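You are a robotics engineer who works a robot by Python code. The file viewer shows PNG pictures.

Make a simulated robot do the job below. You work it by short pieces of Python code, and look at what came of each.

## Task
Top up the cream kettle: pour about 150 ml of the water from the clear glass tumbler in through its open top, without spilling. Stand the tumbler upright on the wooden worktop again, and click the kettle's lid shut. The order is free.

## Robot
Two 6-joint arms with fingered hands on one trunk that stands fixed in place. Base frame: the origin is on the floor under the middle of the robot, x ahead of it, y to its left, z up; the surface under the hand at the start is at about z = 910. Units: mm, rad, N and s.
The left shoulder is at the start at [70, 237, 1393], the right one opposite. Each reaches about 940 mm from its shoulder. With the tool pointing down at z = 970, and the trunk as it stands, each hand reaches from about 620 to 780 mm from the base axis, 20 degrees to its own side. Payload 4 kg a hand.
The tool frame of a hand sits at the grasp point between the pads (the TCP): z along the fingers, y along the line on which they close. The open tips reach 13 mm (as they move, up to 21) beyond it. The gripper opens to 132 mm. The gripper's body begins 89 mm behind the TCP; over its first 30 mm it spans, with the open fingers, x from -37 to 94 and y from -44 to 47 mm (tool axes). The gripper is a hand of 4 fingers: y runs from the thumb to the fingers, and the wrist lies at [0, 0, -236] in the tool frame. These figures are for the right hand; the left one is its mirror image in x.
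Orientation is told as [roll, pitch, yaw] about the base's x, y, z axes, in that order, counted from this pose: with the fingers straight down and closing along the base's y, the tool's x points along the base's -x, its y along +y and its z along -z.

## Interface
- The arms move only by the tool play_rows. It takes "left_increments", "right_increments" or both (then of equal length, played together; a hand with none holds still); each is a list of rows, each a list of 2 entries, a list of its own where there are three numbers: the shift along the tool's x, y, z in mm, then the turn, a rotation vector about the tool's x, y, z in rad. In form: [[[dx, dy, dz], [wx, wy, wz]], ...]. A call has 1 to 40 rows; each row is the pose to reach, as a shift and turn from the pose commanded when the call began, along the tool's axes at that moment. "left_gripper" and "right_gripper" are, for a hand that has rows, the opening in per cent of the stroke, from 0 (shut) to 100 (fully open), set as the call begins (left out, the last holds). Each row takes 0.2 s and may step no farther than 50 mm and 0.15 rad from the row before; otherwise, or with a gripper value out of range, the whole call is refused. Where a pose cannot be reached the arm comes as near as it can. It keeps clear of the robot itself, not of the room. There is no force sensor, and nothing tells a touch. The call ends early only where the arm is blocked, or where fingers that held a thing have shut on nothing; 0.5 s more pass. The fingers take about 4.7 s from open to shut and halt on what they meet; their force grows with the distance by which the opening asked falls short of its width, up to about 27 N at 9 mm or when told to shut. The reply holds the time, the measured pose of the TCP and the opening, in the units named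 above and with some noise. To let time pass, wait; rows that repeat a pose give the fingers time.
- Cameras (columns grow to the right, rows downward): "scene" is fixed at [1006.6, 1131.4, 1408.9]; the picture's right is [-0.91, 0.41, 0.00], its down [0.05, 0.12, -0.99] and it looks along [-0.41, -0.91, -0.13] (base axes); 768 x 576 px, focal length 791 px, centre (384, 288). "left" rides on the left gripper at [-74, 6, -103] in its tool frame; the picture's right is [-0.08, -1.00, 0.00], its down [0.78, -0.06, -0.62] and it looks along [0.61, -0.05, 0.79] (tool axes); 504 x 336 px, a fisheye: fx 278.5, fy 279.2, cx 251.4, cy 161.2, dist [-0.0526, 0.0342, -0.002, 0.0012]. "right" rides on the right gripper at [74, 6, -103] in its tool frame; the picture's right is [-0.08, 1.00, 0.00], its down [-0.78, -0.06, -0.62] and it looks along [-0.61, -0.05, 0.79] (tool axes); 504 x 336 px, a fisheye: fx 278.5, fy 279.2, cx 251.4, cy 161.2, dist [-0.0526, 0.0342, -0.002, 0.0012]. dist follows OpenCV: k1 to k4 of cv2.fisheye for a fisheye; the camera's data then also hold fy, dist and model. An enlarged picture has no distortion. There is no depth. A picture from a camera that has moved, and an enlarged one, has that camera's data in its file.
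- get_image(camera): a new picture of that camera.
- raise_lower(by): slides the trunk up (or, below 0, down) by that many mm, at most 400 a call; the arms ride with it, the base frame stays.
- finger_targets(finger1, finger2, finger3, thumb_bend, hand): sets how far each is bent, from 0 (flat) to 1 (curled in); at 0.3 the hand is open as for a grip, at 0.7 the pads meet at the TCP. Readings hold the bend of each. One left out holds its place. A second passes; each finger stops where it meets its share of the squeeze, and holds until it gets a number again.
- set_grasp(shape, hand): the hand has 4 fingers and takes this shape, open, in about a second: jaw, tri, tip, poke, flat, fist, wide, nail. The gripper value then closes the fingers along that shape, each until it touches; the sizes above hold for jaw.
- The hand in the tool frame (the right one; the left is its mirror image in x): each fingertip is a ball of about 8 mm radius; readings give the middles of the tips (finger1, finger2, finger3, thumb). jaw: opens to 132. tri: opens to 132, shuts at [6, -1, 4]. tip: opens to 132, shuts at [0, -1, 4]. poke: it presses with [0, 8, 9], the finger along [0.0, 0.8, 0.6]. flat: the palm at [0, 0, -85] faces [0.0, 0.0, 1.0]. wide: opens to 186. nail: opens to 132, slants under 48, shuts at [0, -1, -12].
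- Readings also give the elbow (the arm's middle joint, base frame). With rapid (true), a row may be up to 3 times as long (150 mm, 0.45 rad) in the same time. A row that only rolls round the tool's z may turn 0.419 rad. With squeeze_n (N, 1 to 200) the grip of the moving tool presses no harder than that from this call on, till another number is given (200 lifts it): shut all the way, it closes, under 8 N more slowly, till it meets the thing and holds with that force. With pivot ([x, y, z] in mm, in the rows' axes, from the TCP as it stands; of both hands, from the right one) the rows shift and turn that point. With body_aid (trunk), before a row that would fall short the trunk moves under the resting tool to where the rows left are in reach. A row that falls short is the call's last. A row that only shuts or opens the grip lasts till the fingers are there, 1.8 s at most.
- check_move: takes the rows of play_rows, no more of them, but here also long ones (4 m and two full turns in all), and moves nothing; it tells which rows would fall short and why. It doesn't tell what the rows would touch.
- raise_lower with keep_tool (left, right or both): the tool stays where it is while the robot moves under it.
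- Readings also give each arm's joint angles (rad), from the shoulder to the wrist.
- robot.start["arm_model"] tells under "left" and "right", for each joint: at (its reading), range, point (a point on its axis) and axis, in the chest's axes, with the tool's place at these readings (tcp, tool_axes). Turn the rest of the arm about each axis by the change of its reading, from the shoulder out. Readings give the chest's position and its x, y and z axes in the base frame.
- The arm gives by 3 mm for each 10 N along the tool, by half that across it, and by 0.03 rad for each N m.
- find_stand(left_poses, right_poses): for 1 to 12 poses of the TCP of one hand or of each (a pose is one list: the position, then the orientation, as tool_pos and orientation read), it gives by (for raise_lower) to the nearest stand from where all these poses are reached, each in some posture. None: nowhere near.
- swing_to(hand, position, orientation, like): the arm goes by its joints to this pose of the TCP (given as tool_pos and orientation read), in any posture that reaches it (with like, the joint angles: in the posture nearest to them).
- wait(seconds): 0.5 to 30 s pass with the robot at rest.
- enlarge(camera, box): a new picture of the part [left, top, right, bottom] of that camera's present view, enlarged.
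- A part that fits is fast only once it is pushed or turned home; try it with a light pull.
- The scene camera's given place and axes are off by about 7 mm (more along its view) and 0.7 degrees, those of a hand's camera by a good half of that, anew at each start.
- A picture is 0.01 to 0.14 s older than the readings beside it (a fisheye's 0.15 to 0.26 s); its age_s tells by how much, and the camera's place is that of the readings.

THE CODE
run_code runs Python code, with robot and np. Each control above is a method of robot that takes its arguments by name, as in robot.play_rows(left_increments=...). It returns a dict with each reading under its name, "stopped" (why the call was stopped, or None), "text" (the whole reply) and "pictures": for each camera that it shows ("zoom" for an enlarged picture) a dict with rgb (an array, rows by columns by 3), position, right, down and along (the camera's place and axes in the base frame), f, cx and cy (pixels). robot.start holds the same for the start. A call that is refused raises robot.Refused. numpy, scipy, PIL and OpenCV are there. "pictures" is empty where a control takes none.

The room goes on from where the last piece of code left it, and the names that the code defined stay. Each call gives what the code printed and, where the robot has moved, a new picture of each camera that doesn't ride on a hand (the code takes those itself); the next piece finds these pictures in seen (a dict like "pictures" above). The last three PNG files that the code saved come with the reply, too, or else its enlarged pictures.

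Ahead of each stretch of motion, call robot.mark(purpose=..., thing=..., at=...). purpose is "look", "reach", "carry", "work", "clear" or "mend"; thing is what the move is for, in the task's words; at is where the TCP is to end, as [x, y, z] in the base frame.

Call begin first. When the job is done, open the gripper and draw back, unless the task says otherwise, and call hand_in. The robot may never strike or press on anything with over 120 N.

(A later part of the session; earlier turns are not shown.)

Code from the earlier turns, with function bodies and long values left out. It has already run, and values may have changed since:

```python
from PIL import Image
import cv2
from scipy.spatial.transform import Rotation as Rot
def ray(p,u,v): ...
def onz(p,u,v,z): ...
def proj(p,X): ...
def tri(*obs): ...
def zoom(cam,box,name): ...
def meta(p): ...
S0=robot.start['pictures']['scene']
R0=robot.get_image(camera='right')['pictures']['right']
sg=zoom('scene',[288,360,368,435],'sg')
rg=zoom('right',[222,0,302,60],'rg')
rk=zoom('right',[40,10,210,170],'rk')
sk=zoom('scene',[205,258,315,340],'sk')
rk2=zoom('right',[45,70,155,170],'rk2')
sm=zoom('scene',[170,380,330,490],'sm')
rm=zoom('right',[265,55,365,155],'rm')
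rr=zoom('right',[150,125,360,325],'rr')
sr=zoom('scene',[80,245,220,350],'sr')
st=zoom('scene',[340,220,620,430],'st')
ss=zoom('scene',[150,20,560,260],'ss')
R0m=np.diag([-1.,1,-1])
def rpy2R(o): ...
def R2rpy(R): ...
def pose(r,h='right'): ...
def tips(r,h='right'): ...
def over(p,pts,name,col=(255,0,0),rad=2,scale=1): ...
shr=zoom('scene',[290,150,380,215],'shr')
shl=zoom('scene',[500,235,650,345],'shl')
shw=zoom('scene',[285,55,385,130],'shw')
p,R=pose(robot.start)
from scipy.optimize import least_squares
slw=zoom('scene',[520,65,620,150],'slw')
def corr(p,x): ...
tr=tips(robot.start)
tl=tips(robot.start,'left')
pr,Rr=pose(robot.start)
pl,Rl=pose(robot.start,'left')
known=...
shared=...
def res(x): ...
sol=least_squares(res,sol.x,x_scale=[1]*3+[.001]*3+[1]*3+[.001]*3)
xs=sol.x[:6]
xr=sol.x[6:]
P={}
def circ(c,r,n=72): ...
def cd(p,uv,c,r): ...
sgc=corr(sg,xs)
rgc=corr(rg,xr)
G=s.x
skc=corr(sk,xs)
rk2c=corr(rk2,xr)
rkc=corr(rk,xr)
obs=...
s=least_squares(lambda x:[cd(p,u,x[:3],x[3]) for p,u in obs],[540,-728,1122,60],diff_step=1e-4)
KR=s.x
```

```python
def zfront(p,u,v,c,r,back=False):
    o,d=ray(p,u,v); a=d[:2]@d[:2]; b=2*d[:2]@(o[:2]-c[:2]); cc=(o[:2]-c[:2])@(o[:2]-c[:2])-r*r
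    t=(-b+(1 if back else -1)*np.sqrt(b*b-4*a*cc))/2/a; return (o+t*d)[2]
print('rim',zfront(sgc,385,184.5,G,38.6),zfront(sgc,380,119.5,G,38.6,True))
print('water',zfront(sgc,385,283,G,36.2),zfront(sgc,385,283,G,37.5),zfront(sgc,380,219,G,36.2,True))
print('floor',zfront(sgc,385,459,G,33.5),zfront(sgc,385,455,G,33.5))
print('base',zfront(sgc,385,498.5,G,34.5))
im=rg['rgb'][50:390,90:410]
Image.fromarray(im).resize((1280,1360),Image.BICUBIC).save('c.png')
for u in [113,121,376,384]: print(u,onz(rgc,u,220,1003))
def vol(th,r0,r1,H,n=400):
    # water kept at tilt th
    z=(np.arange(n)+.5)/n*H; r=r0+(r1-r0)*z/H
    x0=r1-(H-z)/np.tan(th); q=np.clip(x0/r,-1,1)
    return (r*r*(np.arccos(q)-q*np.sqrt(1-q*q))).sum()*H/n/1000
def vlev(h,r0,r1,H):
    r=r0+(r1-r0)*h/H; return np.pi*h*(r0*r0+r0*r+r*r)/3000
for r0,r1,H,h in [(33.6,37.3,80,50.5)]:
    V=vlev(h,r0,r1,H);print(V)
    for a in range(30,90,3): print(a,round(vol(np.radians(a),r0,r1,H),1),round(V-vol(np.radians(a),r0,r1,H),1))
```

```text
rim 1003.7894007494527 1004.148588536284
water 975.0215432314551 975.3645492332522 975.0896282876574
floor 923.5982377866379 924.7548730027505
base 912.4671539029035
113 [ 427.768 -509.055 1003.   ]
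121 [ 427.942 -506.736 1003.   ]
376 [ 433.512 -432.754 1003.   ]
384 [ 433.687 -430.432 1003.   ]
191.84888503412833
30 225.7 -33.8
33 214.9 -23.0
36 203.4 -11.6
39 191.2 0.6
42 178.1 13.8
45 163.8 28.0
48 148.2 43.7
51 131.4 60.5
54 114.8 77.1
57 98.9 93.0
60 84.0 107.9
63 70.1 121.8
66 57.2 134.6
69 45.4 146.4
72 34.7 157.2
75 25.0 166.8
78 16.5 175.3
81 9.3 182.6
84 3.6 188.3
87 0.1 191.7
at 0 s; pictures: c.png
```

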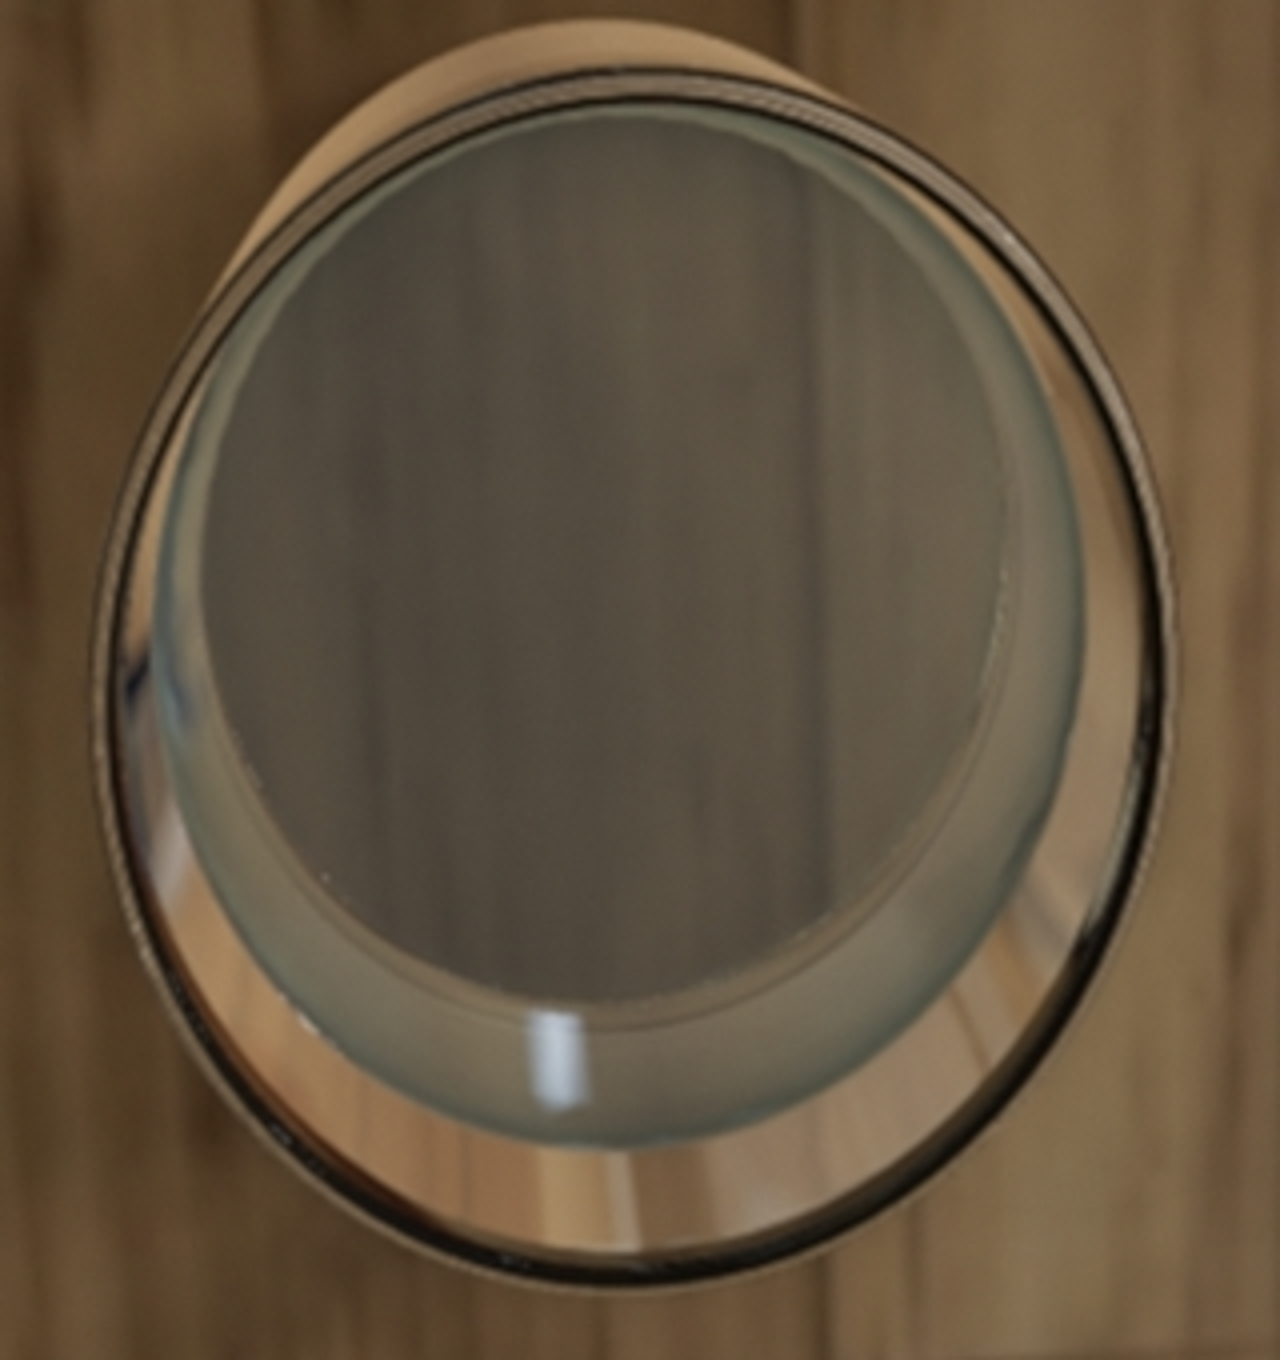

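```python
S=corr(S0,xs); Rc=corr(R0,xr); stc=corr(st,xs); ssc=corr(ss,xs)
ZT=911.5
def ony(p,u,v,y):
    o,d=ray(p,u,v); return o+d*(y-o[1])/d[1]
print('wall',onz(rkc,35,0,ZT),onz(rkc,203,305,ZT),onz(stc,0,403,ZT),onz(stc,476,353,ZT))
print('spoon',onz(stc,55,509,ZT+5),onz(stc,152,532,ZT+5))
print('tap',onz(stc,273,388,ZT+3))
print('shelf corner',tri((ssc,22,356),(Rc,87,322)),tri((ssc,22,370),(Rc,87,322)))
print('shelf bracket',ony(ssc,84,455,-930),ony(ssc,84,372,-930))
print('cupboard back',ony(ssc,46,130,-930),ony(ssc,670,163,-930), 'front',ony(ssc,52,90,-600),ony(ssc,760,135,-600))
print('low cupboard',ony(ssc,48,283,-600))
print('handle',ony(skc,678,500,-729.5),ony(skc,570,376,-729.5))
print('lid under top',ony(skc,441,100,-692),ony(skc,383,82,-766),'knob top',ony(skc,515,145,-729.5))
AM=robot.start['arm_model']['right']
at=np.array(AM['at']);pts_=np.array(AM['point']);ax_=np.array(AM['axis']);rng=np.array(AM['range'])
T0=np.array(AM['tool_axes']).T
def fk(q,chest=np.array([0.2,0.1,1392.5]),full=False):
    R=np.eye(3);t=np.zeros(3);J=[]
    for i in range(7):
        J.append(R@pts_[i]+t+chest)
        if i==2: continue
        Ri=Rot.from_rotvec(ax_[i]/np.linalg.norm(ax_[i])*(q[i]-at[i])).as_matrix()
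        t=t+R@(pts_[i]-Ri@pts_[i]);R=R@Ri
    p=R@np.array(AM['tcp'])+t+chest
    return (p,R@T0,np.array(J)) if full else (p,R@T0)
idx=[0,1,3,4,5,6]
def ik(p,R,q0,chest=np.array([0.2,0.1,1392.5])):
    def f(x):
        q=np.zeros(7);q[idx]=x;pp,RR=fk(q,chest);return np.r_[pp-p,300*Rot.from_matrix(RR@R.T).as_rotvec()]
    s=least_squares(f,np.clip(np.array(q0)[idx],rng[idx,0]+1e-3,rng[idx,1]-1e-3),bounds=(rng[idx,0],rng[idx,1]))
    q=np.zeros(7);q[idx]=s.x;return q,np.linalg.norm(s.fun)
def allik(p,R,chest=np.array([0.2,0.1,1392.5]),n=30):
    out=[];g=np.random.default_rng(0)
    for k in range(n):
        q,e=ik(p,R,g.uniform(rng[:,0],rng[:,1]),chest)
        if e<1 and not any(np.abs(q-o).max()<.05 for o in out): out.append(q)
    return out
def side(a,pit):
    a,pit=np.radians([a,pit]);z=np.array([np.cos(a)*np.cos(pit),-np.sin(a)*np.cos(pit),-np.sin(pit)])
    y=np.array([-np.sin(a),-np.cos(a),0]);return np.stack([np.cross(y,z),y,z],1)
for a in (30,45,60):
  for pit in (0,12):
    for q in allik(np.array([432,-470,962.]),side(a,pit),n=14): print(a,pit,q,fk(q,full=True)[2][[3,5]].round().tolist())
```

```text
wall [ 278.995 -948.819  911.5  ] [ 553.444 -949.057  911.5  ] [ 215.629 -960.72   911.5  ] [-374.818 -960.848  911.5  ]
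spoon [ 328.36  -537.066  916.5  ] [ 283.622 -437.776  916.5  ]
tap [ -68.545 -886.267  914.5  ]
shelf corner (array([ 721.201, -765.883, 1409.257]), [10.6, 10.6]) (array([ 723.459, -768.838, 1400.094]), [2.3, 2.3])
shelf bracket [ 621.417 -930.    1284.339] [ 617.191 -930.    1397.736]
cupboard back [ 655.346 -930.    1718.127] [-322.753 -930.    1718.62 ] front [ 703.993 -600.    1713.286] [-254.59  -600.    1713.926]
low cupboard [ 716.839 -600.    1500.67 ]
handle [ 402.875 -729.5   1072.504] [ 441.779 -729.5   1120.001]
lid under top [ 496.526 -692.    1224.022] [ 496.477 -766.    1223.725] knob top [ 459.754 -729.5   1202.989]
30 0 [-0.583  0.399  0.     1.844 -1.633 -0.704 -2.62 ] [[-86.0, -376.0, 1100.0], [227.0, -352.0, 962.0]]
30 0 [-0.583  0.4    0.     1.844  1.509  0.704  0.521] [[-86.0, -376.0, 1100.0], [227.0, -352.0, 962.0]]
30 12 [-0.626  0.503  0.     2.     2.03   0.713  0.125] [[-89.0, -409.0, 1120.0], [232.0, -354.0, 1011.0]]
45 0 [-0.473  0.221  0.     1.827 -1.563 -0.864 -2.847] [[-61.0, -315.0, 1067.0], [265.0, -303.0, 962.0]]
45 0 [-0.473  0.221  0.     1.827  1.579  0.864  0.294] [[-61.0, -315.0, 1067.0], [265.0, -303.0, 962.0]]
45 12 [-0.498  0.283  0.     1.983  2.009  0.893 -0.04 ] [[-67.0, -337.0, 1076.0], [268.0, -306.0, 1011.0]]
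60 0 [-0.338  0.088  0.     1.754 -1.573 -1.07  -2.964] [[-19.0, -268.0, 1046.0], [314.0, -265.0, 962.0]]
60 0 [-0.338  0.088  0.     1.754  1.569  1.07   0.177] [[-19.0, -268.0, 1046.0], [314.0, -265.0, 962.0]]
60 12 [-0.355  0.122  0.     1.91   1.912  1.095 -0.089] [[-24.0, -280.0, 1048.0], [316.0, -270.0, 1011.0]]
at 0 s; pictures: none, as the robot has not moved
```

```python
def tool_onx(p,u,v,x,P=pr,R=Rr):
    o,d=ray(p,u,v);o=R.T@(o-P);d=R.T@d;return o+d*(x-o[0])/d[0]
for n,uv,x in [('f pip',(433,153),32.5),('f dip',(415,105),32),('t pip',(91,216.5),11),('t dip',(94,168),10.5),('f tip',(397,100),23),('t tip',(110,158),0)]:
    print(n,tool_onx(Rc,*uv,x))
shrc=corr(shr,xs)
for n,uv,x in [('f pip',(243,250),-32.5),('f dip',(264,383),-32),('t pip',(171,262),-11),('t dip',(158,381),-10.5),('f base',(238,80),-23)]:
    print(n,tool_onx(shrc,*uv,x))
shlc=corr(shl,xs)
for n,uv,x in [('f pip',(381,220),-32.5),('f dip',(415,374),-32),('t pip',(154,176),-11),('t dip',(122,294),-10.5),('f base',(338,25),-23)]:
    print(n,tool_onx(shlc,*uv,x,pl,Rl))
sh=zoom('scene',[285,95,385,215],'sh')
sh2=zoom('scene',[480,140,650,345],'sh2')
sh3=zoom('scene',[290,40,540,200],'sh3')
```

```text
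f pip [ 32.5    56.27  -50.467]
f dip [ 32.     67.127 -19.411]
t pip [ 11.    -56.754 -48.291]
t dip [ 10.5   -70.022 -18.573]
f tip [23.    71.792  3.148]
t tip [  0.    -75.171   3.256]
f pip [-32.5    59.712 -48.264]
f dip [-32.     71.74  -16.296]
t pip [-11.    -56.794 -47.246]
t dip [-10.5   -70.486 -16.647]
f base [-23.     31.399 -90.131]
f pip [-32.5    58.247 -48.661]
f dip [-32.     70.19  -16.902]
t pip [-11.    -57.097 -47.104]
t dip [-10.5   -70.691 -16.749]
f base [-23.     29.466 -88.563]
at 0 s; pictures: sh.png, sh2.png, sh3.png
```

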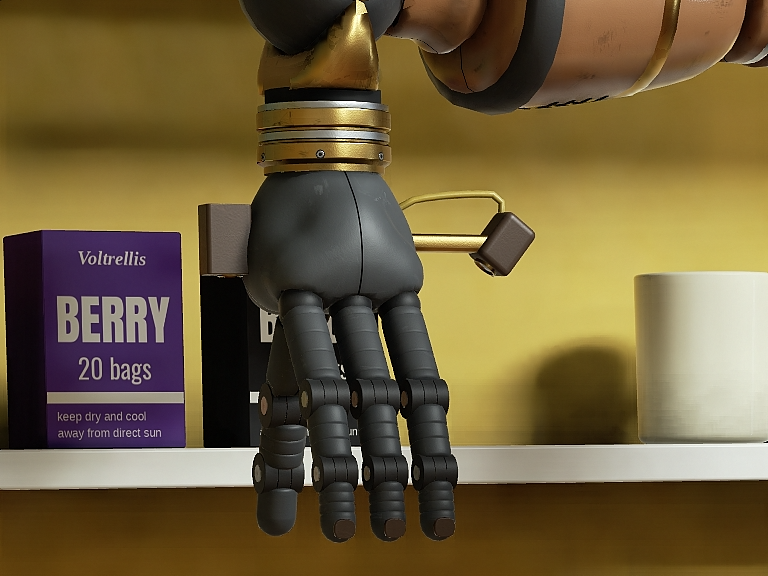

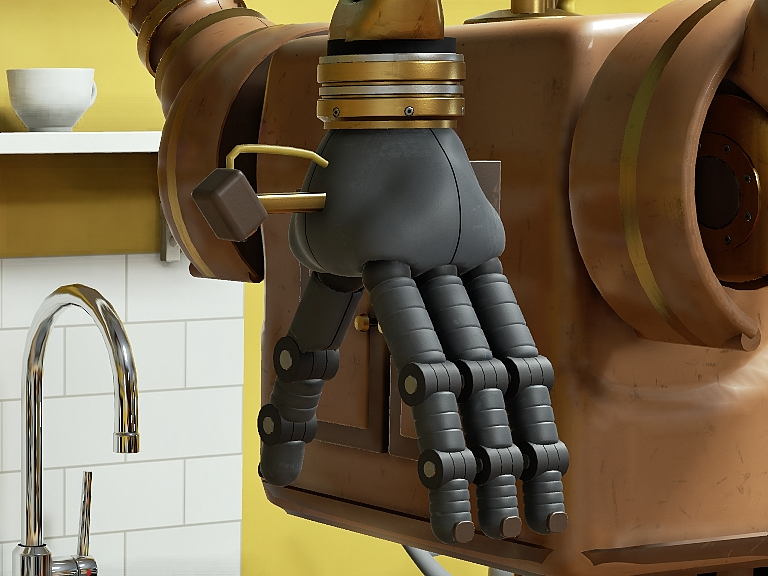

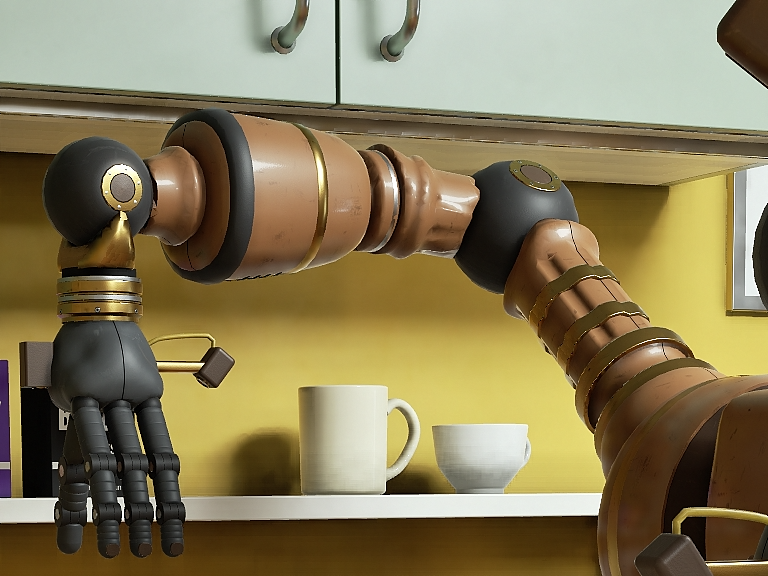

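```python
def finger(b,sgn=1):
    t1=np.radians(34-(b-.3)/.4*26.1);t2=t1-np.radians(43.3*b);t3=t2-np.radians(36.7*b)
    P_=[np.array([30.,-90])]
    for L,t in ((50,t1),(33,t2),(22.5,t3)): P_.append(P_[-1]+L*np.array([np.sin(t),np.cos(t)]))
    return np.array(P_)*[sgn,1]
def seg(a,b,r0,r1,n=6): return [(*(np.array(a)*(1-t)+np.array(b)*t),r0*(1-t)+r1*t) for t in np.linspace(0,1,n)]
def hand_sph(b):
    s=[]
    for x,sg_ in ((23,1),(0,1),(-23,1),(0,-1)):
        F=finger(b,sg_);rr_=[13,12,11,8.5] if sg_>0 else [15,13,12,10]
        for i in range(3): s+=seg([x,*F[i]],[x,*F[i+1]],rr_[i],rr_[i+1])
    for x in(-15,15):
        for y in(-22,22): s.append((x,y,-108,25))
    s+=seg([0,0,-125],[0,0,-236],42,42)+[(80,6,-110,20),(55,6,-120,18),(-40,0,-125,25)]
    return np.array(s)
def world_sph(q,b,chest=np.array([0.2,0.1,1392.5])):
    p,R,J=fk(q,chest,True);h=hand_sph(b);h[:,:3]=h[:,:3]@R.T+p
    e,w=J[3],J[5];u=(e-w)/np.linalg.norm(e-w)
    arm=seg(w+u*100,w+u*190,66,55)+seg(w+u*190,e,50,52)+seg(e,J[1],52,70)
    return np.vstack([h,np.array(arm)])
def dbox(X,lo,hi):
    d=np.maximum(np.array(lo)-X,X-np.array(hi));return np.linalg.norm(np.maximum(d,0),axis=1)+np.minimum(d.max(1),0)
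def dcone(X,c,z0,z1,r0,r1):
    z=np.clip(X[:,2],z0,z1);r=r0+(r1-r0)*(z-z0)/(z1-z0)
    d=np.stack([np.hypot(X[:,0]-c[0],X[:,1]-c[1])-r,np.maximum(z0-X[:,2],X[:,2]-z1)],1)
    return np.linalg.norm(np.maximum(d,0),axis=1)+np.minimum(d.max(1),0)
HG=np.array([476.,-729.3,1127.]);LA=np.radians(83)
def lidpts(a):
    e=np.array([np.cos(a),0,np.sin(a)]);n=np.array([-np.sin(a),0,np.cos(a)]);o=[]
    for s_ in np.arange(0,105,4):
        for y in np.arange(-60,61,4):
            if np.hypot(s_-61,y)<=60: o+= [HG+e*s_+[0,y,0]+n*4,HG+e*s_+[0,y,0]-n*3]
            if np.hypot(s_-61,y)<=55 and s_<100: o.append(HG+e*s_+[0,y,0]-n*9)
    for t in np.arange(0,6.3,.5): o.append(HG+e*(75+11*np.cos(t))+[0,11*np.sin(t),0]+n*25)
    return np.array(o)
from scipy.spatial import cKDTree
lidT=cKDTree(lidpts(LA))
OB={'top':lambda X:dbox(X,[-420,-960,870],[674,-331,ZT]),'mug':lambda X:np.minimum(dcone(X,[587.5,-397],ZT,1007,42,42),dbox(X,[562,-360,920],[588,-320,1000])),
'mw':lambda X:dbox(X,[704,-680,910],[1200,-330,1181]),'kettle':lambda X:np.minimum.reduce([dcone(X,KR,ZT,1124,80,60),dcone(X,KR,ZT,935,90,90),dbox(X,[400,-743,960],[480,-716,1122]),dbox(X,[590,-745,1100],[618,-713,1124]),dbox(X,[470,-665,935],[510,-620,955])]),
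'lid':lambda X:lidT.query(X)[0],'shelf':lambda X:dbox(X,[-350,-960,1385],[725,-765,1560]),'cupb':lambda X:np.minimum(dbox(X,[-330,-960,1695],[720,-600,2300]),dbox(X,[715,-960,1480],[1300,-600,2300])),
'wall':lambda X:X[:,1]+950,'spoon':lambda X:dbox(X,[270,-540,ZT],[332,-435,925]),'tap':lambda X:dbox(X,[-130,-910,ZT],[-40,-680,1270]),
'glass':lambda X:dcone(X,G,ZT,1004,36,40)}
def clear(s,skip=()): return {k:round(float((f(s[:,:3])-s[:,3]).min())) for k,f in OB.items() if k not in skip}
def minclear(L): return {k:min(c[k] for c in L) for k in L[0]}
def dirv(a): a=np.radians(a);return np.array([np.cos(a),-np.sin(a),0])
def grasp_pose(a,pit,zg=962,zc=-7):
    R=side(a,pit);return np.array([G[0],G[1],zg])-R@[0,-0.5,zc],R
def glass_sph():
    return np.array([(r*np.cos(t),r*np.sin(t),z,0) for z,r in zip(np.linspace(0,92.5,24),np.linspace(35.5,39.7,24)) for t in np.arange(0,6.28,.15)])
GS=glass_sph()
def lip(th,pd):
    s=np.interp(th,[0,20,38,60,80],[-5,18,33,42,43]);t=np.radians(th+2.6)
    h=np.interp(th,[0,20,38,45,52,60,73,80],[100,78,53,46,39,33,26,25])
    d=dirv(pd);return np.array([KR[0]+5,KR[1],KR[2]+h])-d*(60-s)
def pour_pose(th,pd,phi,Tg):
    # Tg: tool pose in the glass frame (origin at base centre, heading 0 = +x)
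    d=dirv(pd);Rz=Rot.from_rotvec([0,0,-np.radians(pd-phi)]).as_matrix()
    Rt=Rot.from_rotvec(np.cross([0,0,1],d)*np.radians(th)).as_matrix()
    o=lip(th,pd)-Rt@(d*39+[0,0,92.5]);Rg=Rt@Rz
    return o+Rg@Tg[0],Rg@Tg[1],o,Rg
for pit in (10,):
  R=side(0,pit);Tg=(np.array([0,0,962-ZT])-R@[0,-.5,-7],R)
  for pd,phi in [(95,20),(95,35),(105,30),(105,45),(115,40),(115,50)]:
    q=np.array([0,.6,0,1.8,1.9,1,0]);L=[];print(pd,phi)
    for th in (0,20,38,45,52,60,73):
        p,R,o,Rg=pour_pose(th,pd,phi,Tg);q,e=ik(p,R,q)
        g=GS.copy();g[:,:3]=g[:,:3]@Rg.T+o
        c=clear(world_sph(q,.48));cg=clear(g)
        print('  ',th,q,round(e,1),'hand',c['kettle'],c['lid'],c['mw'],'glass',cg['kettle'],cg['lid'])
```

```text
95 20
   0 [ 0.233  0.575  0.     1.79   2.401  1.522 -0.432] 0.0 hand 31 19 94 glass 12 38
   20 [ 0.302  0.731  0.     1.808  2.862  1.693 -0.344] 3.7 hand 21 11 94 glass 13 23
   38 [ 0.486  0.615  0.     1.652  2.862  1.79  -0.36 ] 67.3 hand 29 41 67 glass 9 15
   45 [ 0.565  0.581  0.     1.582  2.862  1.835 -0.369] 92.3 hand 37 52 56 glass 10 14
   52 [ 0.65   0.554  0.     1.497  2.862  1.875 -0.378] 117.9 hand 45 61 46 glass 9 13
   60 [ 0.77   0.532  0.     1.362  2.862  1.914 -0.399] 147.4 hand 54 69 33 glass 10 13
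   73 [ 1.619  0.628  0.     0.035  2.862  1.529 -0.58 ] 155.0 hand 57 65 42 glass 14 13
95 35
   0 [ 0.034  0.813  0.     1.932  2.668  1.38  -0.324] 0.0 hand 26 18 97 glass 12 38
   20 [ 0.143  0.788  0.     1.891  2.862  1.469 -0.25 ] 40.6 hand 16 27 83 glass 13 23
   38 [ 0.285  0.656  0.     1.802  2.862  1.552 -0.227] 102.7 hand 27 55 63 glass 9 15
   45 [ 0.347  0.612  0.     1.769  2.862  1.599 -0.22 ] 127.4 hand 34 68 55 glass 10 14
   52 [ 0.408  0.574  0.     1.731  2.862  1.644 -0.209] 152.6 hand 43 79 46 glass 9 13
   60 [ 0.486  0.537  0.     1.681  2.862  1.7   -0.199] 182.4 hand 55 92 36 glass 10 13
   73 [ 0.62   0.489  0.     1.589  2.862  1.795 -0.183] 230.4 hand 78 111 22 glass 14 13
105 30
   0 [ 0.288  0.543  0.     1.723  2.375  1.483 -0.443] 0.0 hand 28 31 76 glass 12 51
   20 [ 0.325  0.709  0.     1.768  2.835  1.636 -0.305] 0.0 hand 14 19 80 glass 14 34
   38 [ 0.459  0.624  0.     1.654  2.862  1.702 -0.238] 60.3 hand 22 45 57 glass 10 25
   45 [ 0.517  0.591  0.     1.607  2.862  1.732 -0.217] 86.0 hand 31 58 48 glass 10 24
   52 [ 0.576  0.563  0.     1.556  2.862  1.759 -0.194] 112.4 hand 36 69 39 glass 9 22
   60 [ 0.65   0.537  0.     1.488  2.862  1.791 -0.172] 143.6 hand 46 81 29 glass 10 21
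   73 [ 0.794  0.504  0.     1.346  2.862  1.838 -0.145] 194.1 hand 66 97 16 glass 14 19
105 45
   0 [ 0.1    0.757  0.     1.871  2.64   1.339 -0.374] 0.0 hand 24 28 79 glass 12 50
   20 [ 0.154  0.792  0.     1.856  2.862  1.405 -0.201] 30.1 hand 10 32 71 glass 14 34
   38 [ 0.228  0.698  0.     1.797  2.862  1.424 -0.071] 87.8 hand 16 55 57 glass 10 25
   45 [ 0.256  0.667  0.     1.783  2.862  1.435 -0.018] 110.9 hand 19 67 51 glass 10 24
   52 [0.275 0.641 0.    1.771 2.862 1.438 0.045] 134.6 hand 27 78 46 glass 10 22
   60 [0.288 0.62  0.    1.764 2.862 1.432 0.13 ] 162.5 hand 37 91 41 glass 10 21
   73 [-0.016  1.475  0.     1.448  1.446 -0.829  3.002] 53.6 hand -3 -13 66 glass 14 19
115 40
   0 [ 0.339  0.523  0.     1.652  2.358  1.445 -0.445] 0.0 hand 25 41 59 glass 13 63
   20 [ 0.352  0.674  0.     1.715  2.776  1.57  -0.271] 0.0 hand 9 29 65 glass 15 45
   38 [ 0.424  0.645  0.     1.652  2.862  1.604 -0.119] 48.5 hand 14 48 51 glass 10 35
   45 [ 0.461  0.617  0.     1.625  2.862  1.616 -0.067] 72.9 hand 21 59 43 glass 11 33
   52 [ 0.493  0.593  0.     1.6    2.862  1.625 -0.012] 98.1 hand 24 71 36 glass 10 31
   60 [0.526 0.571 0.    1.577 2.862 1.632 0.055] 127.9 hand 32 83 30 glass 10 29
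   73 [0.563 0.538 0.    1.564 2.862 1.636 0.178] 175.6 hand 52 105 20 glass 14 26
115 50
   0 [ 0.221  0.643  0.     1.763  2.533  1.35  -0.433] 0.0 hand 24 40 61 glass 13 62
   20 [ 0.226  0.77   0.     1.794  2.862  1.425 -0.201] 9.0 hand 6 32 63 glass 15 45
   38 [ 0.275  0.7    0.     1.742  2.862  1.42  -0.015] 63.1 hand 11 52 50 glass 10 35
   45 [0.289 0.678 0.    1.732 2.862 1.416 0.062] 84.5 hand 11 62 45 glass 11 34
   52 [0.291 0.663 0.    1.727 2.862 1.4   0.151] 106.3 hand 15 73 42 glass 10 31
   60 [0.277 0.658 0.    1.73  2.862 1.365 0.272] 131.8 hand 22 73 40 glass 10 29
   73 [-0.753  1.941  0.     1.421  2.862  0.103  2.271] 94.5 hand -32 -23 35 glass 14 26
at 0 s; pictures: none, as the robot has not moved
```

```python
rngU=rng.copy();rngU[4]=[-7,7];rngU[6]=[-7,7]
def iku(p,R,q0,dz=0):
    chest=np.array([0.2,0.1,1392.5+dz])
    def f(x):
        q=np.zeros(7);q[idx]=x;pp,RR=fk(q,chest);return np.r_[pp-p,300*Rot.from_matrix(RR@R.T).as_rotvec()]
    s=least_squares(f,np.array(q0)[idx],method='lm')
    q=np.zeros(7);q[idx]=s.x;return q,np.linalg.norm(s.fun)
for dz in (0,-100):
 ch=np.array([0.2,0.1,1392.5+dz])
 for pit in (12,24):
  for a in (40,55):
    q,e=iku(*grasp_pose(a,pit),[-.5,.3,0,2,-1,-.9,2.9],dz);print('GRASP',dz,pit,a,q,round(e))
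  R=side(0,pit);Tg=(np.array([0,0,962-ZT])-R@[0,-.5,-7],R)
  for pd,phi in [(95,0),(95,20),(105,15),(105,30),(115,35)]:
    q=np.array([0.3,.5,0,1.8,-.7,-1.5,2.7]);L=[];print(' dz',dz,'pit',pit,'pd',pd,'phi',phi)
    for th in (0,20,38,52,62,73):
        p,R,o,Rg=pour_pose(th,pd,phi,Tg);q,e=iku(p,R,q,dz)
        c=clear(world_sph(q,.48,ch))
        if th!=62: print('    ',th,q,round(e,1),'hand',c['kettle'],c['lid'],c['mw'],c['shelf'],c['cupb'])
```

```text
0.552  0.     1.73  -0.724 -1.508  2.683] 0.0 hand 28 31 76 203 249
     20 [ 0.333  0.725  0.     1.769 -0.256 -1.652  2.835] 0.0 hand 15 18 80 171 244
     38 [ 0.327  0.925  0.     1.745  0.217 -1.646  3.053] 0.0 hand 10 11 83 135 249
     52 [ 0.301  1.091  0.     1.692  0.59  -1.544  3.195] 0.0 hand 5 6 85 115 236
     73 [ 0.211  1.322  0.     1.544  1.147 -1.289  3.25 ] 0.0 hand 8 -8 88 90 238
 dz 0 pit 12 pd 115 phi 35
     0 [ 0.406  0.483  0.     1.593 -0.824 -1.512  2.691] 0.0 hand 26 42 58 201 233
     20 [ 0.426  0.632  0.     1.659 -0.394 -1.646  2.841] 0.0 hand 12 29 64 171 234
     38 [ 0.406  0.818  0.     1.676  0.052 -1.664  3.071] 0.0 hand 8 22 70 139 239
     52 [ 0.365  0.986  0.     1.662  0.418 -1.581  3.256] 0.0 hand 2 16 74 121 230
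     73 [ 0.21   1.284  0.     1.587  0.992 -1.265  3.45 ] 0.0 hand 5 2 79 106 238
GRASP 0 24 40 [-0.523  0.476  0.     2.091 -0.684 -0.968  2.899] 0
GRASP 0 24 55 [-0.381  0.27   0.     2.04  -0.823 -1.161  2.857] 0
 dz 0 pit 24 pd 95 phi 0
     0 [ 0.527  0.473  0.     1.552 -0.764 -1.834  2.693] 0.0 hand 45 23 90 199 229
     20 [ 0.614  0.618  0.     1.52  -0.307 -1.99   2.738] 0.0 hand 41 11 92 148 203
     38 [ 0.688  0.745  0.     1.404  0.113 -2.04   2.817] 0.0 hand 29 6 93 112 159
     52 [ 0.765  0.818  0.     1.26   0.387 -2.046  2.835] 0.0 hand 24 0 94 96 143
     73 [ 0.956  0.868  0.     0.912  0.63  -2.052  2.743] 0.0 hand 22 -10 95 34 145
 dz 0 pit 24 pd 95 phi 20
     0 [ 0.31   0.657  0.     1.815 -0.435 -1.692  2.648] 0.0 hand 33 18 94 196 243
     20 [ 0.364  0.859  0.     1.777  0.097 -1.781  2.821] 0.0 hand 26 7 95 145 240
     38 [ 0.385  1.028  0.     1.665  0.564 -1.716  2.948] 0.0 hand 14 0 96 112 222
     52 [ 0.415  1.114  0.     1.534  0.874 -1.653  2.956] 0.0 hand 11 -7 97 99 212
     73 [ 0.537  1.136  0.     1.251  1.204 -1.666  2.842] 0.0 hand 9 -11 99 37 216
 dz 0 pit 24 pd 105 phi 15
     0 [ 0.526  0.479  0.     1.55  -0.722 -1.761  2.668] 0.0 hand 37 30 74 196 220
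     20 [ 0.579  0.642  0.     1.558 -0.238 -1.897  2.783] 0.0 hand 31 21 77 147 210
     38 [ 0.604  0.806  0.     1.496  0.234 -1.906  2.937] 0.0 hand 18 13 80 113 179
     52 [ 0.623  0.917  0.     1.405  0.574 -1.859  3.012] 0.0 hand 15 7 82 99 173
     73 [ 0.679  1.025  0.     1.185  0.987 -1.786  2.998] 0.0 hand 12 -6 86 45 190
 dz 0 pit 24 pd 105 phi 30
     0 [ 0.366  0.616  0.     1.747 -0.471 -1.653  2.621] 0.0 hand 29 29 76 193 230
     20 [ 0.387  0.822  0.     1.743  0.044 -1.726  2.838] 0.0 hand 19 17 80 145 235
     38 [ 0.357  1.028  0.     1.677  0.529 -1.623  3.038] 0.0 hand 8 9 83 115 228
     52 [ 0.315  1.175  0.     1.591  0.889 -1.476  3.113] 0.0 hand 5 0 85 104 227
     73 [ 0.258  1.315  0.     1.396  1.397 -1.291  3.039] 0.0 hand 4 -11 88 53 241
 dz 0 pit 24 pd 115 phi 35
     0 [ 0.471  0.538  0.     1.613 -0.584 -1.649  2.62 ] 0.0 hand 27 41 58 189 215
     20 [ 0.474  0.725  0.     1.65  -0.101 -1.73   2.836] 0.0 hand 17 29 64 145 227
     38 [ 0.423  0.933  0.     1.634  0.377 -1.648  3.078] 0.0 hand 6 19 70 118 219
     52 [ 0.351  1.106  0.     1.592  0.747 -1.485  3.222] 0.0 hand 2 11 73 109 223
     73 [ 0.139  1.384  0.     1.475  1.355 -1.108  3.266] 0.0 hand 2 -6 78 69 246
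GRASP -100 12 40 [-0.569  0.582  0.     2.27  -0.829 -1.082  2.981] 0
GRASP -100 12 55 [-0.392  0.28   0.     2.211 -0.982 -1.203  2.808] 0
 dz -100 pit 12 pd 95 phi 0
     0 [ 0.61   0.455  0.     1.608 -0.998 -1.781  2.521] 0.0 hand 42 25 89 212 243
     20 [ 0.731  0.561  0.     1.576 -0.623 -1.996  2.516] 0.0 hand 36 12 91 174 227
     38 [ 0.833  0.672  0.     1.476 -0.245 -2.129  2.599] 0.0 hand 29 5 92 132 187
     52 [ 0.926  0.745  0.     1.35   0.03  -2.185  2.663] 0.0 hand 26 1 93 105 154
     73 [ 1.11   0.816  0.     1.051  0.328 -2.212  2.685] 0.0 hand 27 -9 95 80 141
 dz -100 pit 12 pd 95 phi 20
     0 [ 0.397  0.661  0.     1.889 -0.608 -1.679  2.512] 0.0 hand 31 19 94 204 261
     20 [ 0.5    0.813  0.     1.855 -0.153 -1.864  2.653] 0.0 hand 21 9 95 171 249
     38 [ 0.565  0.961  0.     1.758  0.292 -1.905  2.831] 0.0 hand 15 0 96 132 246
     52 [ 0.623  1.048  0.     1.643  0.6   -1.889  2.916] 0.0 hand 11 -3 97 108 225
     73 [ 0.746  1.105  0.     1.394  0.943 -1.879  2.925] 0.0 hand 14 -10 99 84 216
 dz -100 pit 12 pd 105 phi 15
     0 [ 0.606  0.463  0.     1.611 -0.939 -1.714  2.513] 0.0 hand 34 32 74 208 236
     20 [ 0.703  0.583  0.     1.61  -0.541 -1.92   2.584] 0.0 hand 25 22 77 173 227
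     38 [ 0.77   0.72   0.     1.555 -0.117 -2.031  2.744] 0.0 hand 18 14 80 134 203
     52 [ 0.823  0.823  0.     1.476  0.216 -2.057  2.872] 0.0 hand 15 10 82 109 180
     73 [ 0.911  0.948  0.     1.283  0.648 -2.026  2.987] 0.0 hand 16 -4 86 90 181
 dz -100 pit 12 pd 105 phi 30
     0 [ 0.447  0.617  0.     1.822 -0.643 -1.633  2.494] 0.0 hand 28 31 76 203 249
     20 [ 0.522  0.771  0.     1.814 -0.208 -1.804  2.678] 0.0 hand 15 18 80 171 244
     38 [ 0.548  0.946  0.     1.76   0.247 -1.828  2.918] 0.0 hand 10 11 83 135 249
     52 [ 0.556  1.08   0.     1.686  0.595 -1.764  3.071] 0.0 hand 5 6 85 115 236
     73 [ 0.546  1.247  0.     1.518  1.07  -1.605  3.169] 0.0 hand 8 -8 88 99 238
 dz -100 pit 12 pd 115 phi 35
     0 [ 0.547  0.531  0.     1.685 -0.77  -1.616  2.491] 0.0 hand 26 42 58 201 233
     20 [ 0.603  0.668  0.     1.707 -0.37  -1.783  2.673] 0.0 hand 12 29 64 171 234
     38 [ 0.613  0.839  0.     1.696  0.066 -1.832  2.929] 0.0 hand 8 22 70 139 239
     52 [ 0.601  0.987  0.     1.663  0.424 -1.78   3.131] 0.0 hand 2 16 74 121 230
     73 [ 0.515  1.235  0.     1.569  0.963 -1.547  3.349] 0.0 hand 5 2 79 109 238
GRASP -100 24 40 [-0.544  0.786  0.     2.353 -0.46  -1.279  2.939] 0
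GRASP -100 24 55 [-0.343  0.409  0.     2.296 -0.657 -1.422  2.705] 0
 dz -100 pit 24 pd 95 phi 0
     0 [ 0.69   0.499  0.     1.607 -0.8   -1.922  2.489] 0.0 hand 45 23 90 199 229
     20 [ 0.811  0.621  0.     1.526 -0.395 -2.108  2.552] 0.0 hand 41 11 92 148 203
     38 [ 0.911  0.729  0.     1.381 -0.012 -2.188  2.658] 0.0 hand 29 6 93 112 159
     52 [ 1.007  0.789  0.     1.216  0.234 -2.212  2.706] 0.0 hand 24 0 94 96 143
     73 [ 1.227  0.833  0.     0.836  0.433 -2.209  2.669] 0.0 hand 22 -10 95 34 145
 dz -100 pit 24 pd 95 phi 20
     0 [ 0.496  0.708  0.     1.87  -0.387 -1.835  2.475] 0.0 hand 33 18 94 196 243
     20 [ 0.59   0.871  0.     1.787  0.099 -1.953  2.665] 0.0 hand 26 7 95 145 240
     38 [ 0.646  1.003  0.     1.649  0.525 -1.935  2.817] 0.0 hand 14 0 96 112 222
     52 [ 0.705  1.065  0.     1.503  0.79  -1.911  2.859] 0.0 hand 11 -7 97 99 212
     73 [ 0.852  1.081  0.     1.206  1.052 -1.931  2.823] 0.0 hand 9 -11 99 37 216
 dz -100 pit 24 pd 105 phi 15
     0 [ 0.689  0.505  0.     1.605 -0.741 -1.858  2.472] 0.0 hand 37 30 74 196 220
     20 [ 0.779  0.647  0.     1.566 -0.3   -2.028  2.609] 0.0 hand 31 21 77 147 210
     38 [ 0.833  0.79   0.     1.476  0.145 -2.076  2.792] 0.0 hand 18 13 80 113 179
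     52 [ 0.879  0.884  0.     1.369  0.461 -2.061  2.899] 0.0 hand 15 7 82 99 173
     73 [ 0.971  0.979  0.     1.133  0.831 -2.014  2.952] 0.0 hand 12 -6 86 45 190
 dz -100 pit 24 pd 105 phi 30
     0 [ 0.545  0.659  0.     1.802 -0.433 -1.79   2.446] 0.0 hand 29 29 76 193 230
     20 [ 0.605  0.838  0.     1.757  0.053 -1.894  2.686] 0.0 hand 19 17 80 145 235
     38 [ 0.609  1.015  0.     1.669  0.518 -1.837  2.913] 0.0 hand 8 9 83 115 228
     52 [ 0.603  1.133  0.     1.57   0.846 -1.739  3.016] 0.0 hand 5 0 85 104 227
     73 [ 0.601  1.246  0.     1.367  1.267 -1.609  3.033] 0.0 hand 4 -11 88 53 241
 dz -100 pit 24 pd 115 phi 35
     0 [ 0.639  0.57   0.     1.668 -0.571 -1.768  2.438] 0.0 hand 27 41 58 189 215
     20 [ 0.677  0.74   0.     1.666 -0.112 -1.883  2.68 ] 0.0 hand 17 29 64 145 227
     38 [ 0.658  0.929  0.     1.631  0.362 -1.844  2.95 ] 0.0 hand 6 19 70 118 219
     52 [ 0.617  1.081  0.     1.578  0.722 -1.724  3.119] 0.0 hand 2 11 73 109 223
     73 [ 0.48   1.315  0.     1.455  1.261 -1.435  3.234] 0.0 hand 2 -6 78 73 246
at 0 s; pictures: none, as the robot has not moved
```

```python
rows=[]
for dz in (0,):
 ch=np.array([0.2,0.1,1392.5+dz])
 for pit in (10,16,22):
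  for a in (35,45,55,65):
    q,e=iku(*grasp_pose(a,pit),[-.5,.3,0,2,-1,-.9,2.9],dz);print('GRASP',dz,pit,a,q,round(e),fk(q,ch,True)[2][3].round())
  R=side(0,pit);Tg=(np.array([0,0,958-ZT])-R@[0,-.5,-4],R)
  for pd in (110,120,130):
   for phi in (-10,0,10,20):
    q=np.array([0.3,.5,0,1.8,-.7,-1.5,2.7]);L=[];Q=[]
    for th in (0,20,38,52,62,74):
        p,R,o,Rg=pour_pose(th,pd,phi,Tg);q,e=iku(p,R,q,dz);Q.append(q)
        L.append(clear(world_sph(q,.48,ch)))
    c=minclear(L);Q=np.array(Q)
    print(dz,pit,pd,phi,'q2max %.2f q4min %.2f q6 %.2f q7 %.2f'%(Q[:,1].max(),Q[:,3].min(),Q[:,5].min(),Q[:,6].max()),'ket',c['kettle'],'lid',c['lid'],'mw',c['mw'],'shelf',c['shelf'])
```

```text
GRASP 0 10 35 [-0.565  0.416  0.     1.961 -1.174 -0.755  3.252] 0 [ -79. -382. 1099.]
GRASP 0 10 45 [-0.483  0.284  0.     1.944 -1.192 -0.88   3.156] 0 [ -62. -337. 1074.]
GRASP 0 10 55 [-0.392  0.176  0.     1.903 -1.243 -1.015  3.11 ] 0 [ -36. -299. 1055.]
GRASP 0 10 65 [-0.295  0.096  0.     1.84  -1.3   -1.162  3.096] 0 [  -4. -271. 1042.]
0 10 110 -10 q2max 0.70 q4min 0.65 q6 -2.06 q7 3.08 ket 23 lid 14 mw -3 shelf 69
0 10 110 0 q2max 0.78 q4min 0.99 q6 -2.05 q7 2.99 ket 30 lid 12 mw 19 shelf 82
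0 10 110 10 q2max 0.89 q4min 1.23 q6 -1.97 q7 3.10 ket 22 lid 8 mw 53 shelf 89
0 10 110 20 q2max 1.03 q4min 1.41 q6 -1.85 q7 3.21 ket 14 lid 5 mw 65 shelf 95
0 10 120 -10 q2max 0.67 q4min 0.18 q6 -1.94 q7 3.37 ket 23 lid 26 mw -3 shelf 57
0 10 120 0 q2max 0.74 q4min 0.52 q6 -2.01 q7 3.18 ket 29 lid 24 mw -8 shelf 75
0 10 120 10 q2max 0.83 q4min 0.92 q6 -1.97 q7 3.21 ket 22 lid 20 mw 7 shelf 91
0 10 120 20 q2max 0.94 q4min 1.18 q6 -1.88 q7 3.32 ket 14 lid 17 mw 38 shelf 98
0 10 130 -10 q2max 0.67 q4min 0.18 q6 -1.95 q7 3.40 ket 20 lid 34 mw 10 shelf 51
0 10 130 0 q2max 0.68 q4min -0.35 q6 -1.84 q7 3.37 ket 21 lid 36 mw 0 shelf 66
0 10 130 10 q2max 0.78 q4min 0.18 q6 -1.94 q7 3.34 ket 23 lid 33 mw -10 shelf 87
0 10 130 20 q2max 0.86 q4min 0.78 q6 -1.89 q7 3.41 ket 15 lid 29 mw -1 shelf 100
GRASP 0 16 35 [-0.573  0.471  0.     2.026 -0.938 -0.802  3.091] 0 [ -77. -399. 1107.]
GRASP 0 16 45 [-0.485  0.327  0.     2.009 -0.983 -0.93   3.014] 0 [ -61. -352. 1078.]
GRASP 0 16 55 [-0.393  0.209  0.     1.968 -1.058 -1.062  2.984] 0 [ -35. -311. 1057.]
GRASP 0 16 65 [-0.295  0.122  0.     1.906 -1.138 -1.202  2.988] 0 [  -4. -280. 1043.]
0 16 110 -10 q2max 0.72 q4min 0.56 q6 -2.07 q7 3.04 ket 24 lid 13 mw 19 shelf 48
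0 16 110 0 q2max 0.81 q4min 0.93 q6 -2.05 q7 2.99 ket 27 lid 10 mw 37 shelf 62
0 16 110 10 q2max 0.92 q4min 1.17 q6 -1.97 q7 3.09 ket 20 lid 5 mw 59 shelf 73
0 16 110 20 q2max 1.06 q4min 1.36 q6 -1.86 q7 3.18 ket 14 lid 1 mw 65 shelf 83
0 16 120 -10 q2max 0.70 q4min 0.18 q6 -1.95 q7 3.37 ket 24 lid 25 mw 10 shelf 37
0 16 120 0 q2max 0.78 q4min 0.62 q6 -2.01 q7 3.13 ket 27 lid 22 mw 10 shelf 56
0 16 120 10 q2max 0.87 q4min 0.97 q6 -1.97 q7 3.21 ket 20 lid 17 mw 27 shelf 73
0 16 120 20 q2max 0.99 q4min 1.22 q6 -1.89 q7 3.31 ket 14 lid 14 mw 43 shelf 88
0 16 130 -10 q2max 0.70 q4min 0.18 q6 -1.93 q7 3.41 ket 20 lid 33 mw 23 shelf 33
0 16 130 0 q2max 0.75 q4min 0.18 q6 -1.94 q7 3.36 ket 21 lid 34 mw 13 shelf 49
0 16 130 10 q2max 0.83 q4min 0.18 q6 -1.94 q7 3.34 ket 20 lid 29 mw 2 shelf 71
0 16 130 20 q2max 0.92 q4min 0.84 q6 -1.88 q7 3.42 ket 14 lid 26 mw 16 shelf 91
GRASP 0 22 35 [-0.571  0.535  0.     2.081 -0.721 -0.873  2.969] 0 [ -71. -419. 1117.]
GRASP 0 22 45 [-0.479  0.38   0.     2.064 -0.787 -1.005  2.903] 0 [ -56. -369. 1083.]
GRASP 0 22 55 [-0.385  0.253  0.     2.024 -0.881 -1.133  2.884] 0 [ -31. -326. 1059.]
GRASP 0 22 65 [-0.288  0.159  0.     1.963 -0.977 -1.265  2.899] 0 [  -1. -293. 1045.]
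0 22 110 -10 q2max 0.74 q4min 0.42 q6 -2.07 q7 3.02 ket 24 lid 12 mw 35 shelf 25
0 22 110 0 q2max 0.83 q4min 0.86 q6 -2.05 q7 3.00 ket 25 lid 7 mw 49 shelf 39
0 22 110 10 q2max 0.94 q4min 1.11 q6 -1.98 q7 3.06 ket 17 lid 2 mw 60 shelf 51
0 22 110 20 q2max 1.08 q4min 1.29 q6 -1.87 q7 3.13 ket 12 lid -2 mw 65 shelf 61
0 22 120 -10 q2max 0.73 q4min -0.15 q6 -1.85 q7 3.37 ket 24 lid 22 mw 13 shelf 19
0 22 120 0 q2max 0.81 q4min 0.69 q6 -2.01 q7 3.12 ket 25 lid 19 mw 21 shelf 35
0 22 120 10 q2max 0.91 q4min 1.01 q6 -1.97 q7 3.21 ket 17 lid 14 mw 34 shelf 53
0 22 120 20 q2max 1.03 q4min 1.24 q6 -1.90 q7 3.28 ket 12 lid 10 mw 44 shelf 69
0 22 130 -10 q2max 0.74 q4min 0.18 q6 -1.92 q7 3.43 ket 20 lid 32 mw 22 shelf 15
0 22 130 0 q2max 0.75 q4min -0.35 q6 -1.82 q7 3.37 ket 22 lid 30 mw 12 shelf 31
0 22 130 10 q2max 0.87 q4min 0.44 q6 -1.94 q7 3.34 ket 18 lid 26 mw 7 shelf 54
0 22 130 20 q2max 0.97 q4min 0.88 q6 -1.89 q7 3.42 ket 12 lid 19 mw 21 shelf 73
at 0 s; pictures: none, as the robot has not moved
```

```python
shc=corr(sh,xs)
def tool_ony(p,u,v,y,P=pr,R=Rr):
    o,d=ray(p,u,v);o=R.T@(o-P);d=R.T@d;return o+d*(y-o[1])/d[1]
for uv,y in [((536,233),18),((508,276),18),((513,211),18),((474,256),-6),((199,205),-15),((199,275),-15),((212,205),15)]: print(uv,tool_ony(shc,*uv,y))
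rs=zoom('right',[0,215,120,335],'rs')
ss2=zoom('scene',[150,130,290,250],'ss2')
FL=np.diag([-1.,-1,1])
for pit in (26,32):
  for a in (35,45,55,65,75):
    R=side(a,pit)@FL;p=np.array([G[0],G[1],962])+R[:,2]*4
    q,e=iku(p,R,[-.5,.3,0,2,-1,-.9,-.2]);print('GRASP',pit,a,q,round(e),fk(q,full=True)[2][3].round(),clear(world_sph(q,.3)))
  R=side(0,pit)@FL;Tg=(np.array([0,0,962-ZT])-R@[0,-.5,-4],R)
  for pd in (100,110,120):
   for phi in (10,20,30,40):
    q=np.array([0.3,.5,0,1.8,-.7,-1.5,-.4]);L=[];Q=[]
    for th in (0,20,38,52,62,74):
        p,R,o,Rg=pour_pose(th,pd,phi,Tg);q,e=iku(p,R,q);Q.append(q)
        L.append(clear(world_sph(q,.48)))
    c=minclear(L);Q=np.array(Q)
    print(pit,pd,phi,'q2max %.2f q4min %.2f q6 %.2f q7 %.2f'%(Q[:,1].max(),Q[:,3].min(),Q[:,5].min(),Q[:,6].max()),'ket',c['kettle'],'lid',c['lid'],'mw',c['mw'],'shelf',c['shelf'],(p+R@[0,0,-236]).round())
```

```text
(536, 233) [  94.027   18.    -123.015]
(508, 276) [  80.119   18.    -103.688]
(513, 211) [  82.899   18.    -132.576]
(474, 256) [  73.445   -6.    -113.702]
(199, 205) [ -53.969  -15.    -134.564]
(199, 275) [ -54.639  -15.    -103.954]
(212, 205) [ -57.798   15.    -132.594]
GRASP 26 35 [-0.572  0.58   0.     2.12  -0.591 -0.932 -0.233] 0 [ -66. -433. 1124.] {'top': 5, 'mug': 50, 'mw': 206, 'kettle': 103, 'lid': 245, 'shelf': 370, 'cupb': 403, 'wall': 405, 'spoon': 26, 'tap': 195, 'glass': 12}
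GRASP 26 45 [-0.475  0.414  0.     2.102 -0.668 -1.065 -0.298] 0 [ -52. -381. 1087.] {'top': 5, 'mug': 46, 'mw': 198, 'kettle': 115, 'lid': 253, 'shelf': 416, 'cupb': 403, 'wall': 413, 'spoon': 44, 'tap': 247, 'glass': 12}
GRASP 26 55 [-0.379  0.28   0.     2.062 -0.772 -1.191 -0.315] 0 [ -28. -336. 1061.] {'top': 5, 'mug': 45, 'mw': 193, 'kettle': 128, 'lid': 262, 'shelf': 442, 'cupb': 403, 'wall': 422, 'spoon': 44, 'tap': 293, 'glass': 12}
GRASP 26 65 [-0.281  0.181  0.     2.002 -0.877 -1.317 -0.295] 0 [   2. -301. 1045.] {'top': 5, 'mug': 47, 'mw': 189, 'kettle': 141, 'lid': 272, 'shelf': 453, 'cupb': 403, 'wall': 432, 'spoon': 40, 'tap': 329, 'glass': 12}
GRASP 26 75 [-0.181  0.116  0.     1.923 -0.967 -1.45  -0.25 ] 0 [  37. -278. 1037.] {'top': 5, 'mug': 46, 'mw': 187, 'kettle': 146, 'lid': 269, 'shelf': 458, 'cupb': 403, 'wall': 444, 'spoon': 36, 'tap': 357, 'glass': 12}
26 100 10 q2max 0.97 q4min 1.05 q6 -1.96 q7 -0.21 ket 21 lid 3 mw 82 shelf 27 [ 512. -696. 1401.]
26 100 20 q2max 1.12 q4min 1.21 q6 -1.84 q7 -0.16 ket 13 lid -3 mw 84 shelf 30 [ 477. -693. 1392.]
26 100 30 q2max 1.33 q4min 1.33 q6 -1.68 q7 -0.10 ket 6 lid -9 mw 87 shelf 32 [ 444. -691. 1378.]
26 100 40 q2max 1.57 q4min 1.36 q6 -1.54 q7 0.11 ket 0 lid -12 mw 81 shelf 30 [ 413. -692. 1358.]
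26 110 10 q2max 0.95 q4min 1.04 q6 -1.98 q7 -0.10 ket 21 lid 15 mw 58 shelf 31 [ 518. -692. 1401.]
26 110 20 q2max 1.09 q4min 1.23 q6 -1.88 q7 -0.04 ket 14 lid 10 mw 65 shelf 41 [ 484. -682. 1392.]
26 110 30 q2max 1.29 q4min 1.37 q6 -1.78 q7 0.01 ket 7 lid 1 mw 67 shelf 49 [ 452. -675. 1378.]
26 110 40 q2max 1.57 q4min 1.43 q6 -1.63 q7 0.09 ket 1 lid -10 mw 70 shelf 50 [ 422. -670. 1358.]
26 120 10 q2max 0.93 q4min 1.02 q6 -1.98 q7 0.04 ket 22 lid 28 mw 36 shelf 35 [ 525. -688. 1401.]
26 120 20 q2max 1.05 q4min 1.23 q6 -1.90 q7 0.11 ket 14 lid 18 mw 41 shelf 50 [ 493. -673. 1392.]
26 120 30 q2max 1.22 q4min 1.39 q6 -1.82 q7 0.16 ket 7 lid 6 mw 48 shelf 63 [ 463. -660. 1378.]
26 120 40 q2max 1.57 q4min 1.50 q6 -1.71 q7 0.22 ket 1 lid -2 mw 50 shelf 66 [ 434. -650. 1358.]
GRASP 32 35 [-0.557  0.66   0.     2.155 -0.403 -1.018 -0.291] 0 [ -53. -456. 1136.] {'top': 18, 'mug': 49, 'mw': 205, 'kettle': 103, 'lid': 246, 'shelf': 345, 'cupb': 403, 'wall': 406, 'spoon': 33, 'tap': 172, 'glass': 10}
GRASP 32 45 [-0.457  0.486  0.     2.139 -0.49  -1.16  -0.351] 0 [ -42. -404. 1095.] {'top': 18, 'mug': 45, 'mw': 197, 'kettle': 116, 'lid': 254, 'shelf': 402, 'cupb': 403, 'wall': 413, 'spoon': 49, 'tap': 224, 'glass': 10}
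GRASP 32 55 [-0.36   0.344  0.     2.101 -0.603 -1.286 -0.365] 0 [ -20. -357. 1066.] {'top': 18, 'mug': 45, 'mw': 192, 'kettle': 129, 'lid': 263, 'shelf': 433, 'cupb': 403, 'wall': 422, 'spoon': 45, 'tap': 271, 'glass': 10}
GRASP 32 65 [-0.263  0.238  0.     2.043 -0.717 -1.406 -0.343] 0 [   9. -321. 1048.] {'top': 18, 'mug': 47, 'mw': 188, 'kettle': 141, 'lid': 273, 'shelf': 449, 'cupb': 403, 'wall': 433, 'spoon': 39, 'tap': 310, 'glass': 10}
GRASP 32 75 [-0.167  0.168  0.     1.968 -0.813 -1.528 -0.293] 0 [  42. -297. 1039.] {'top': 18, 'mug': 46, 'mw': 187, 'kettle': 144, 'lid': 269, 'shelf': 454, 'cupb': 403, 'wall': 444, 'spoon': 35, 'tap': 340, 'glass': 10}
32 100 10 q2max 0.97 q4min 0.93 q6 -1.98 q7 -0.23 ket 22 lid 0 mw 82 shelf 3 [ 510. -720. 1396.]
32 100 20 q2max 1.09 q4min 1.10 q6 -1.87 q7 -0.21 ket 14 lid -6 mw 84 shelf 6 [ 477. -717. 1387.]
32 100 30 q2max 1.28 q4min 1.23 q6 -1.72 q7 -0.17 ket 7 lid -13 mw 86 shelf 9 [ 445. -715. 1374.]
32 100 40 q2max 1.57 q4min 1.30 q6 -1.59 q7 -0.04 ket 0 lid -15 mw 84 shelf 14 [ 417. -716. 1355.]
32 110 10 q2max 0.96 q4min 0.95 q6 -1.99 q7 -0.12 ket 22 lid 12 mw 58 shelf 9 [ 512. -714. 1396.]
32 110 20 q2max 1.09 q4min 1.14 q6 -1.91 q7 -0.09 ket 15 lid 6 mw 65 shelf 18 [ 480. -705. 1387.]
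32 110 30 q2max 1.26 q4min 1.29 q6 -1.81 q7 -0.06 ket 8 lid -4 mw 67 shelf 25 [ 449. -699. 1374.]
32 110 40 q2max 1.57 q4min 1.36 q6 -1.69 q7 -0.02 ket 2 lid -14 mw 69 shelf 33 [ 421. -694. 1355.]
32 120 10 q2max 0.96 q4min 0.96 q6 -1.98 q7 0.02 ket 23 lid 24 mw 36 shelf 14 [ 515. -709. 1396.]
32 120 20 q2max 1.08 q4min 1.17 q6 -1.92 q7 0.05 ket 15 lid 11 mw 41 shelf 28 [ 485. -695. 1387.]
32 120 30 q2max 1.24 q4min 1.33 q6 -1.85 q7 0.08 ket 8 lid -1 mw 48 shelf 41 [ 456. -683. 1374.]
32 120 40 q2max 1.57 q4min 1.43 q6 -1.74 q7 0.12 ket 2 lid -12 mw 50 shelf 49 [ 429. -673. 1355.]
at 0 s; pictures: rs.png, ss2.png
```

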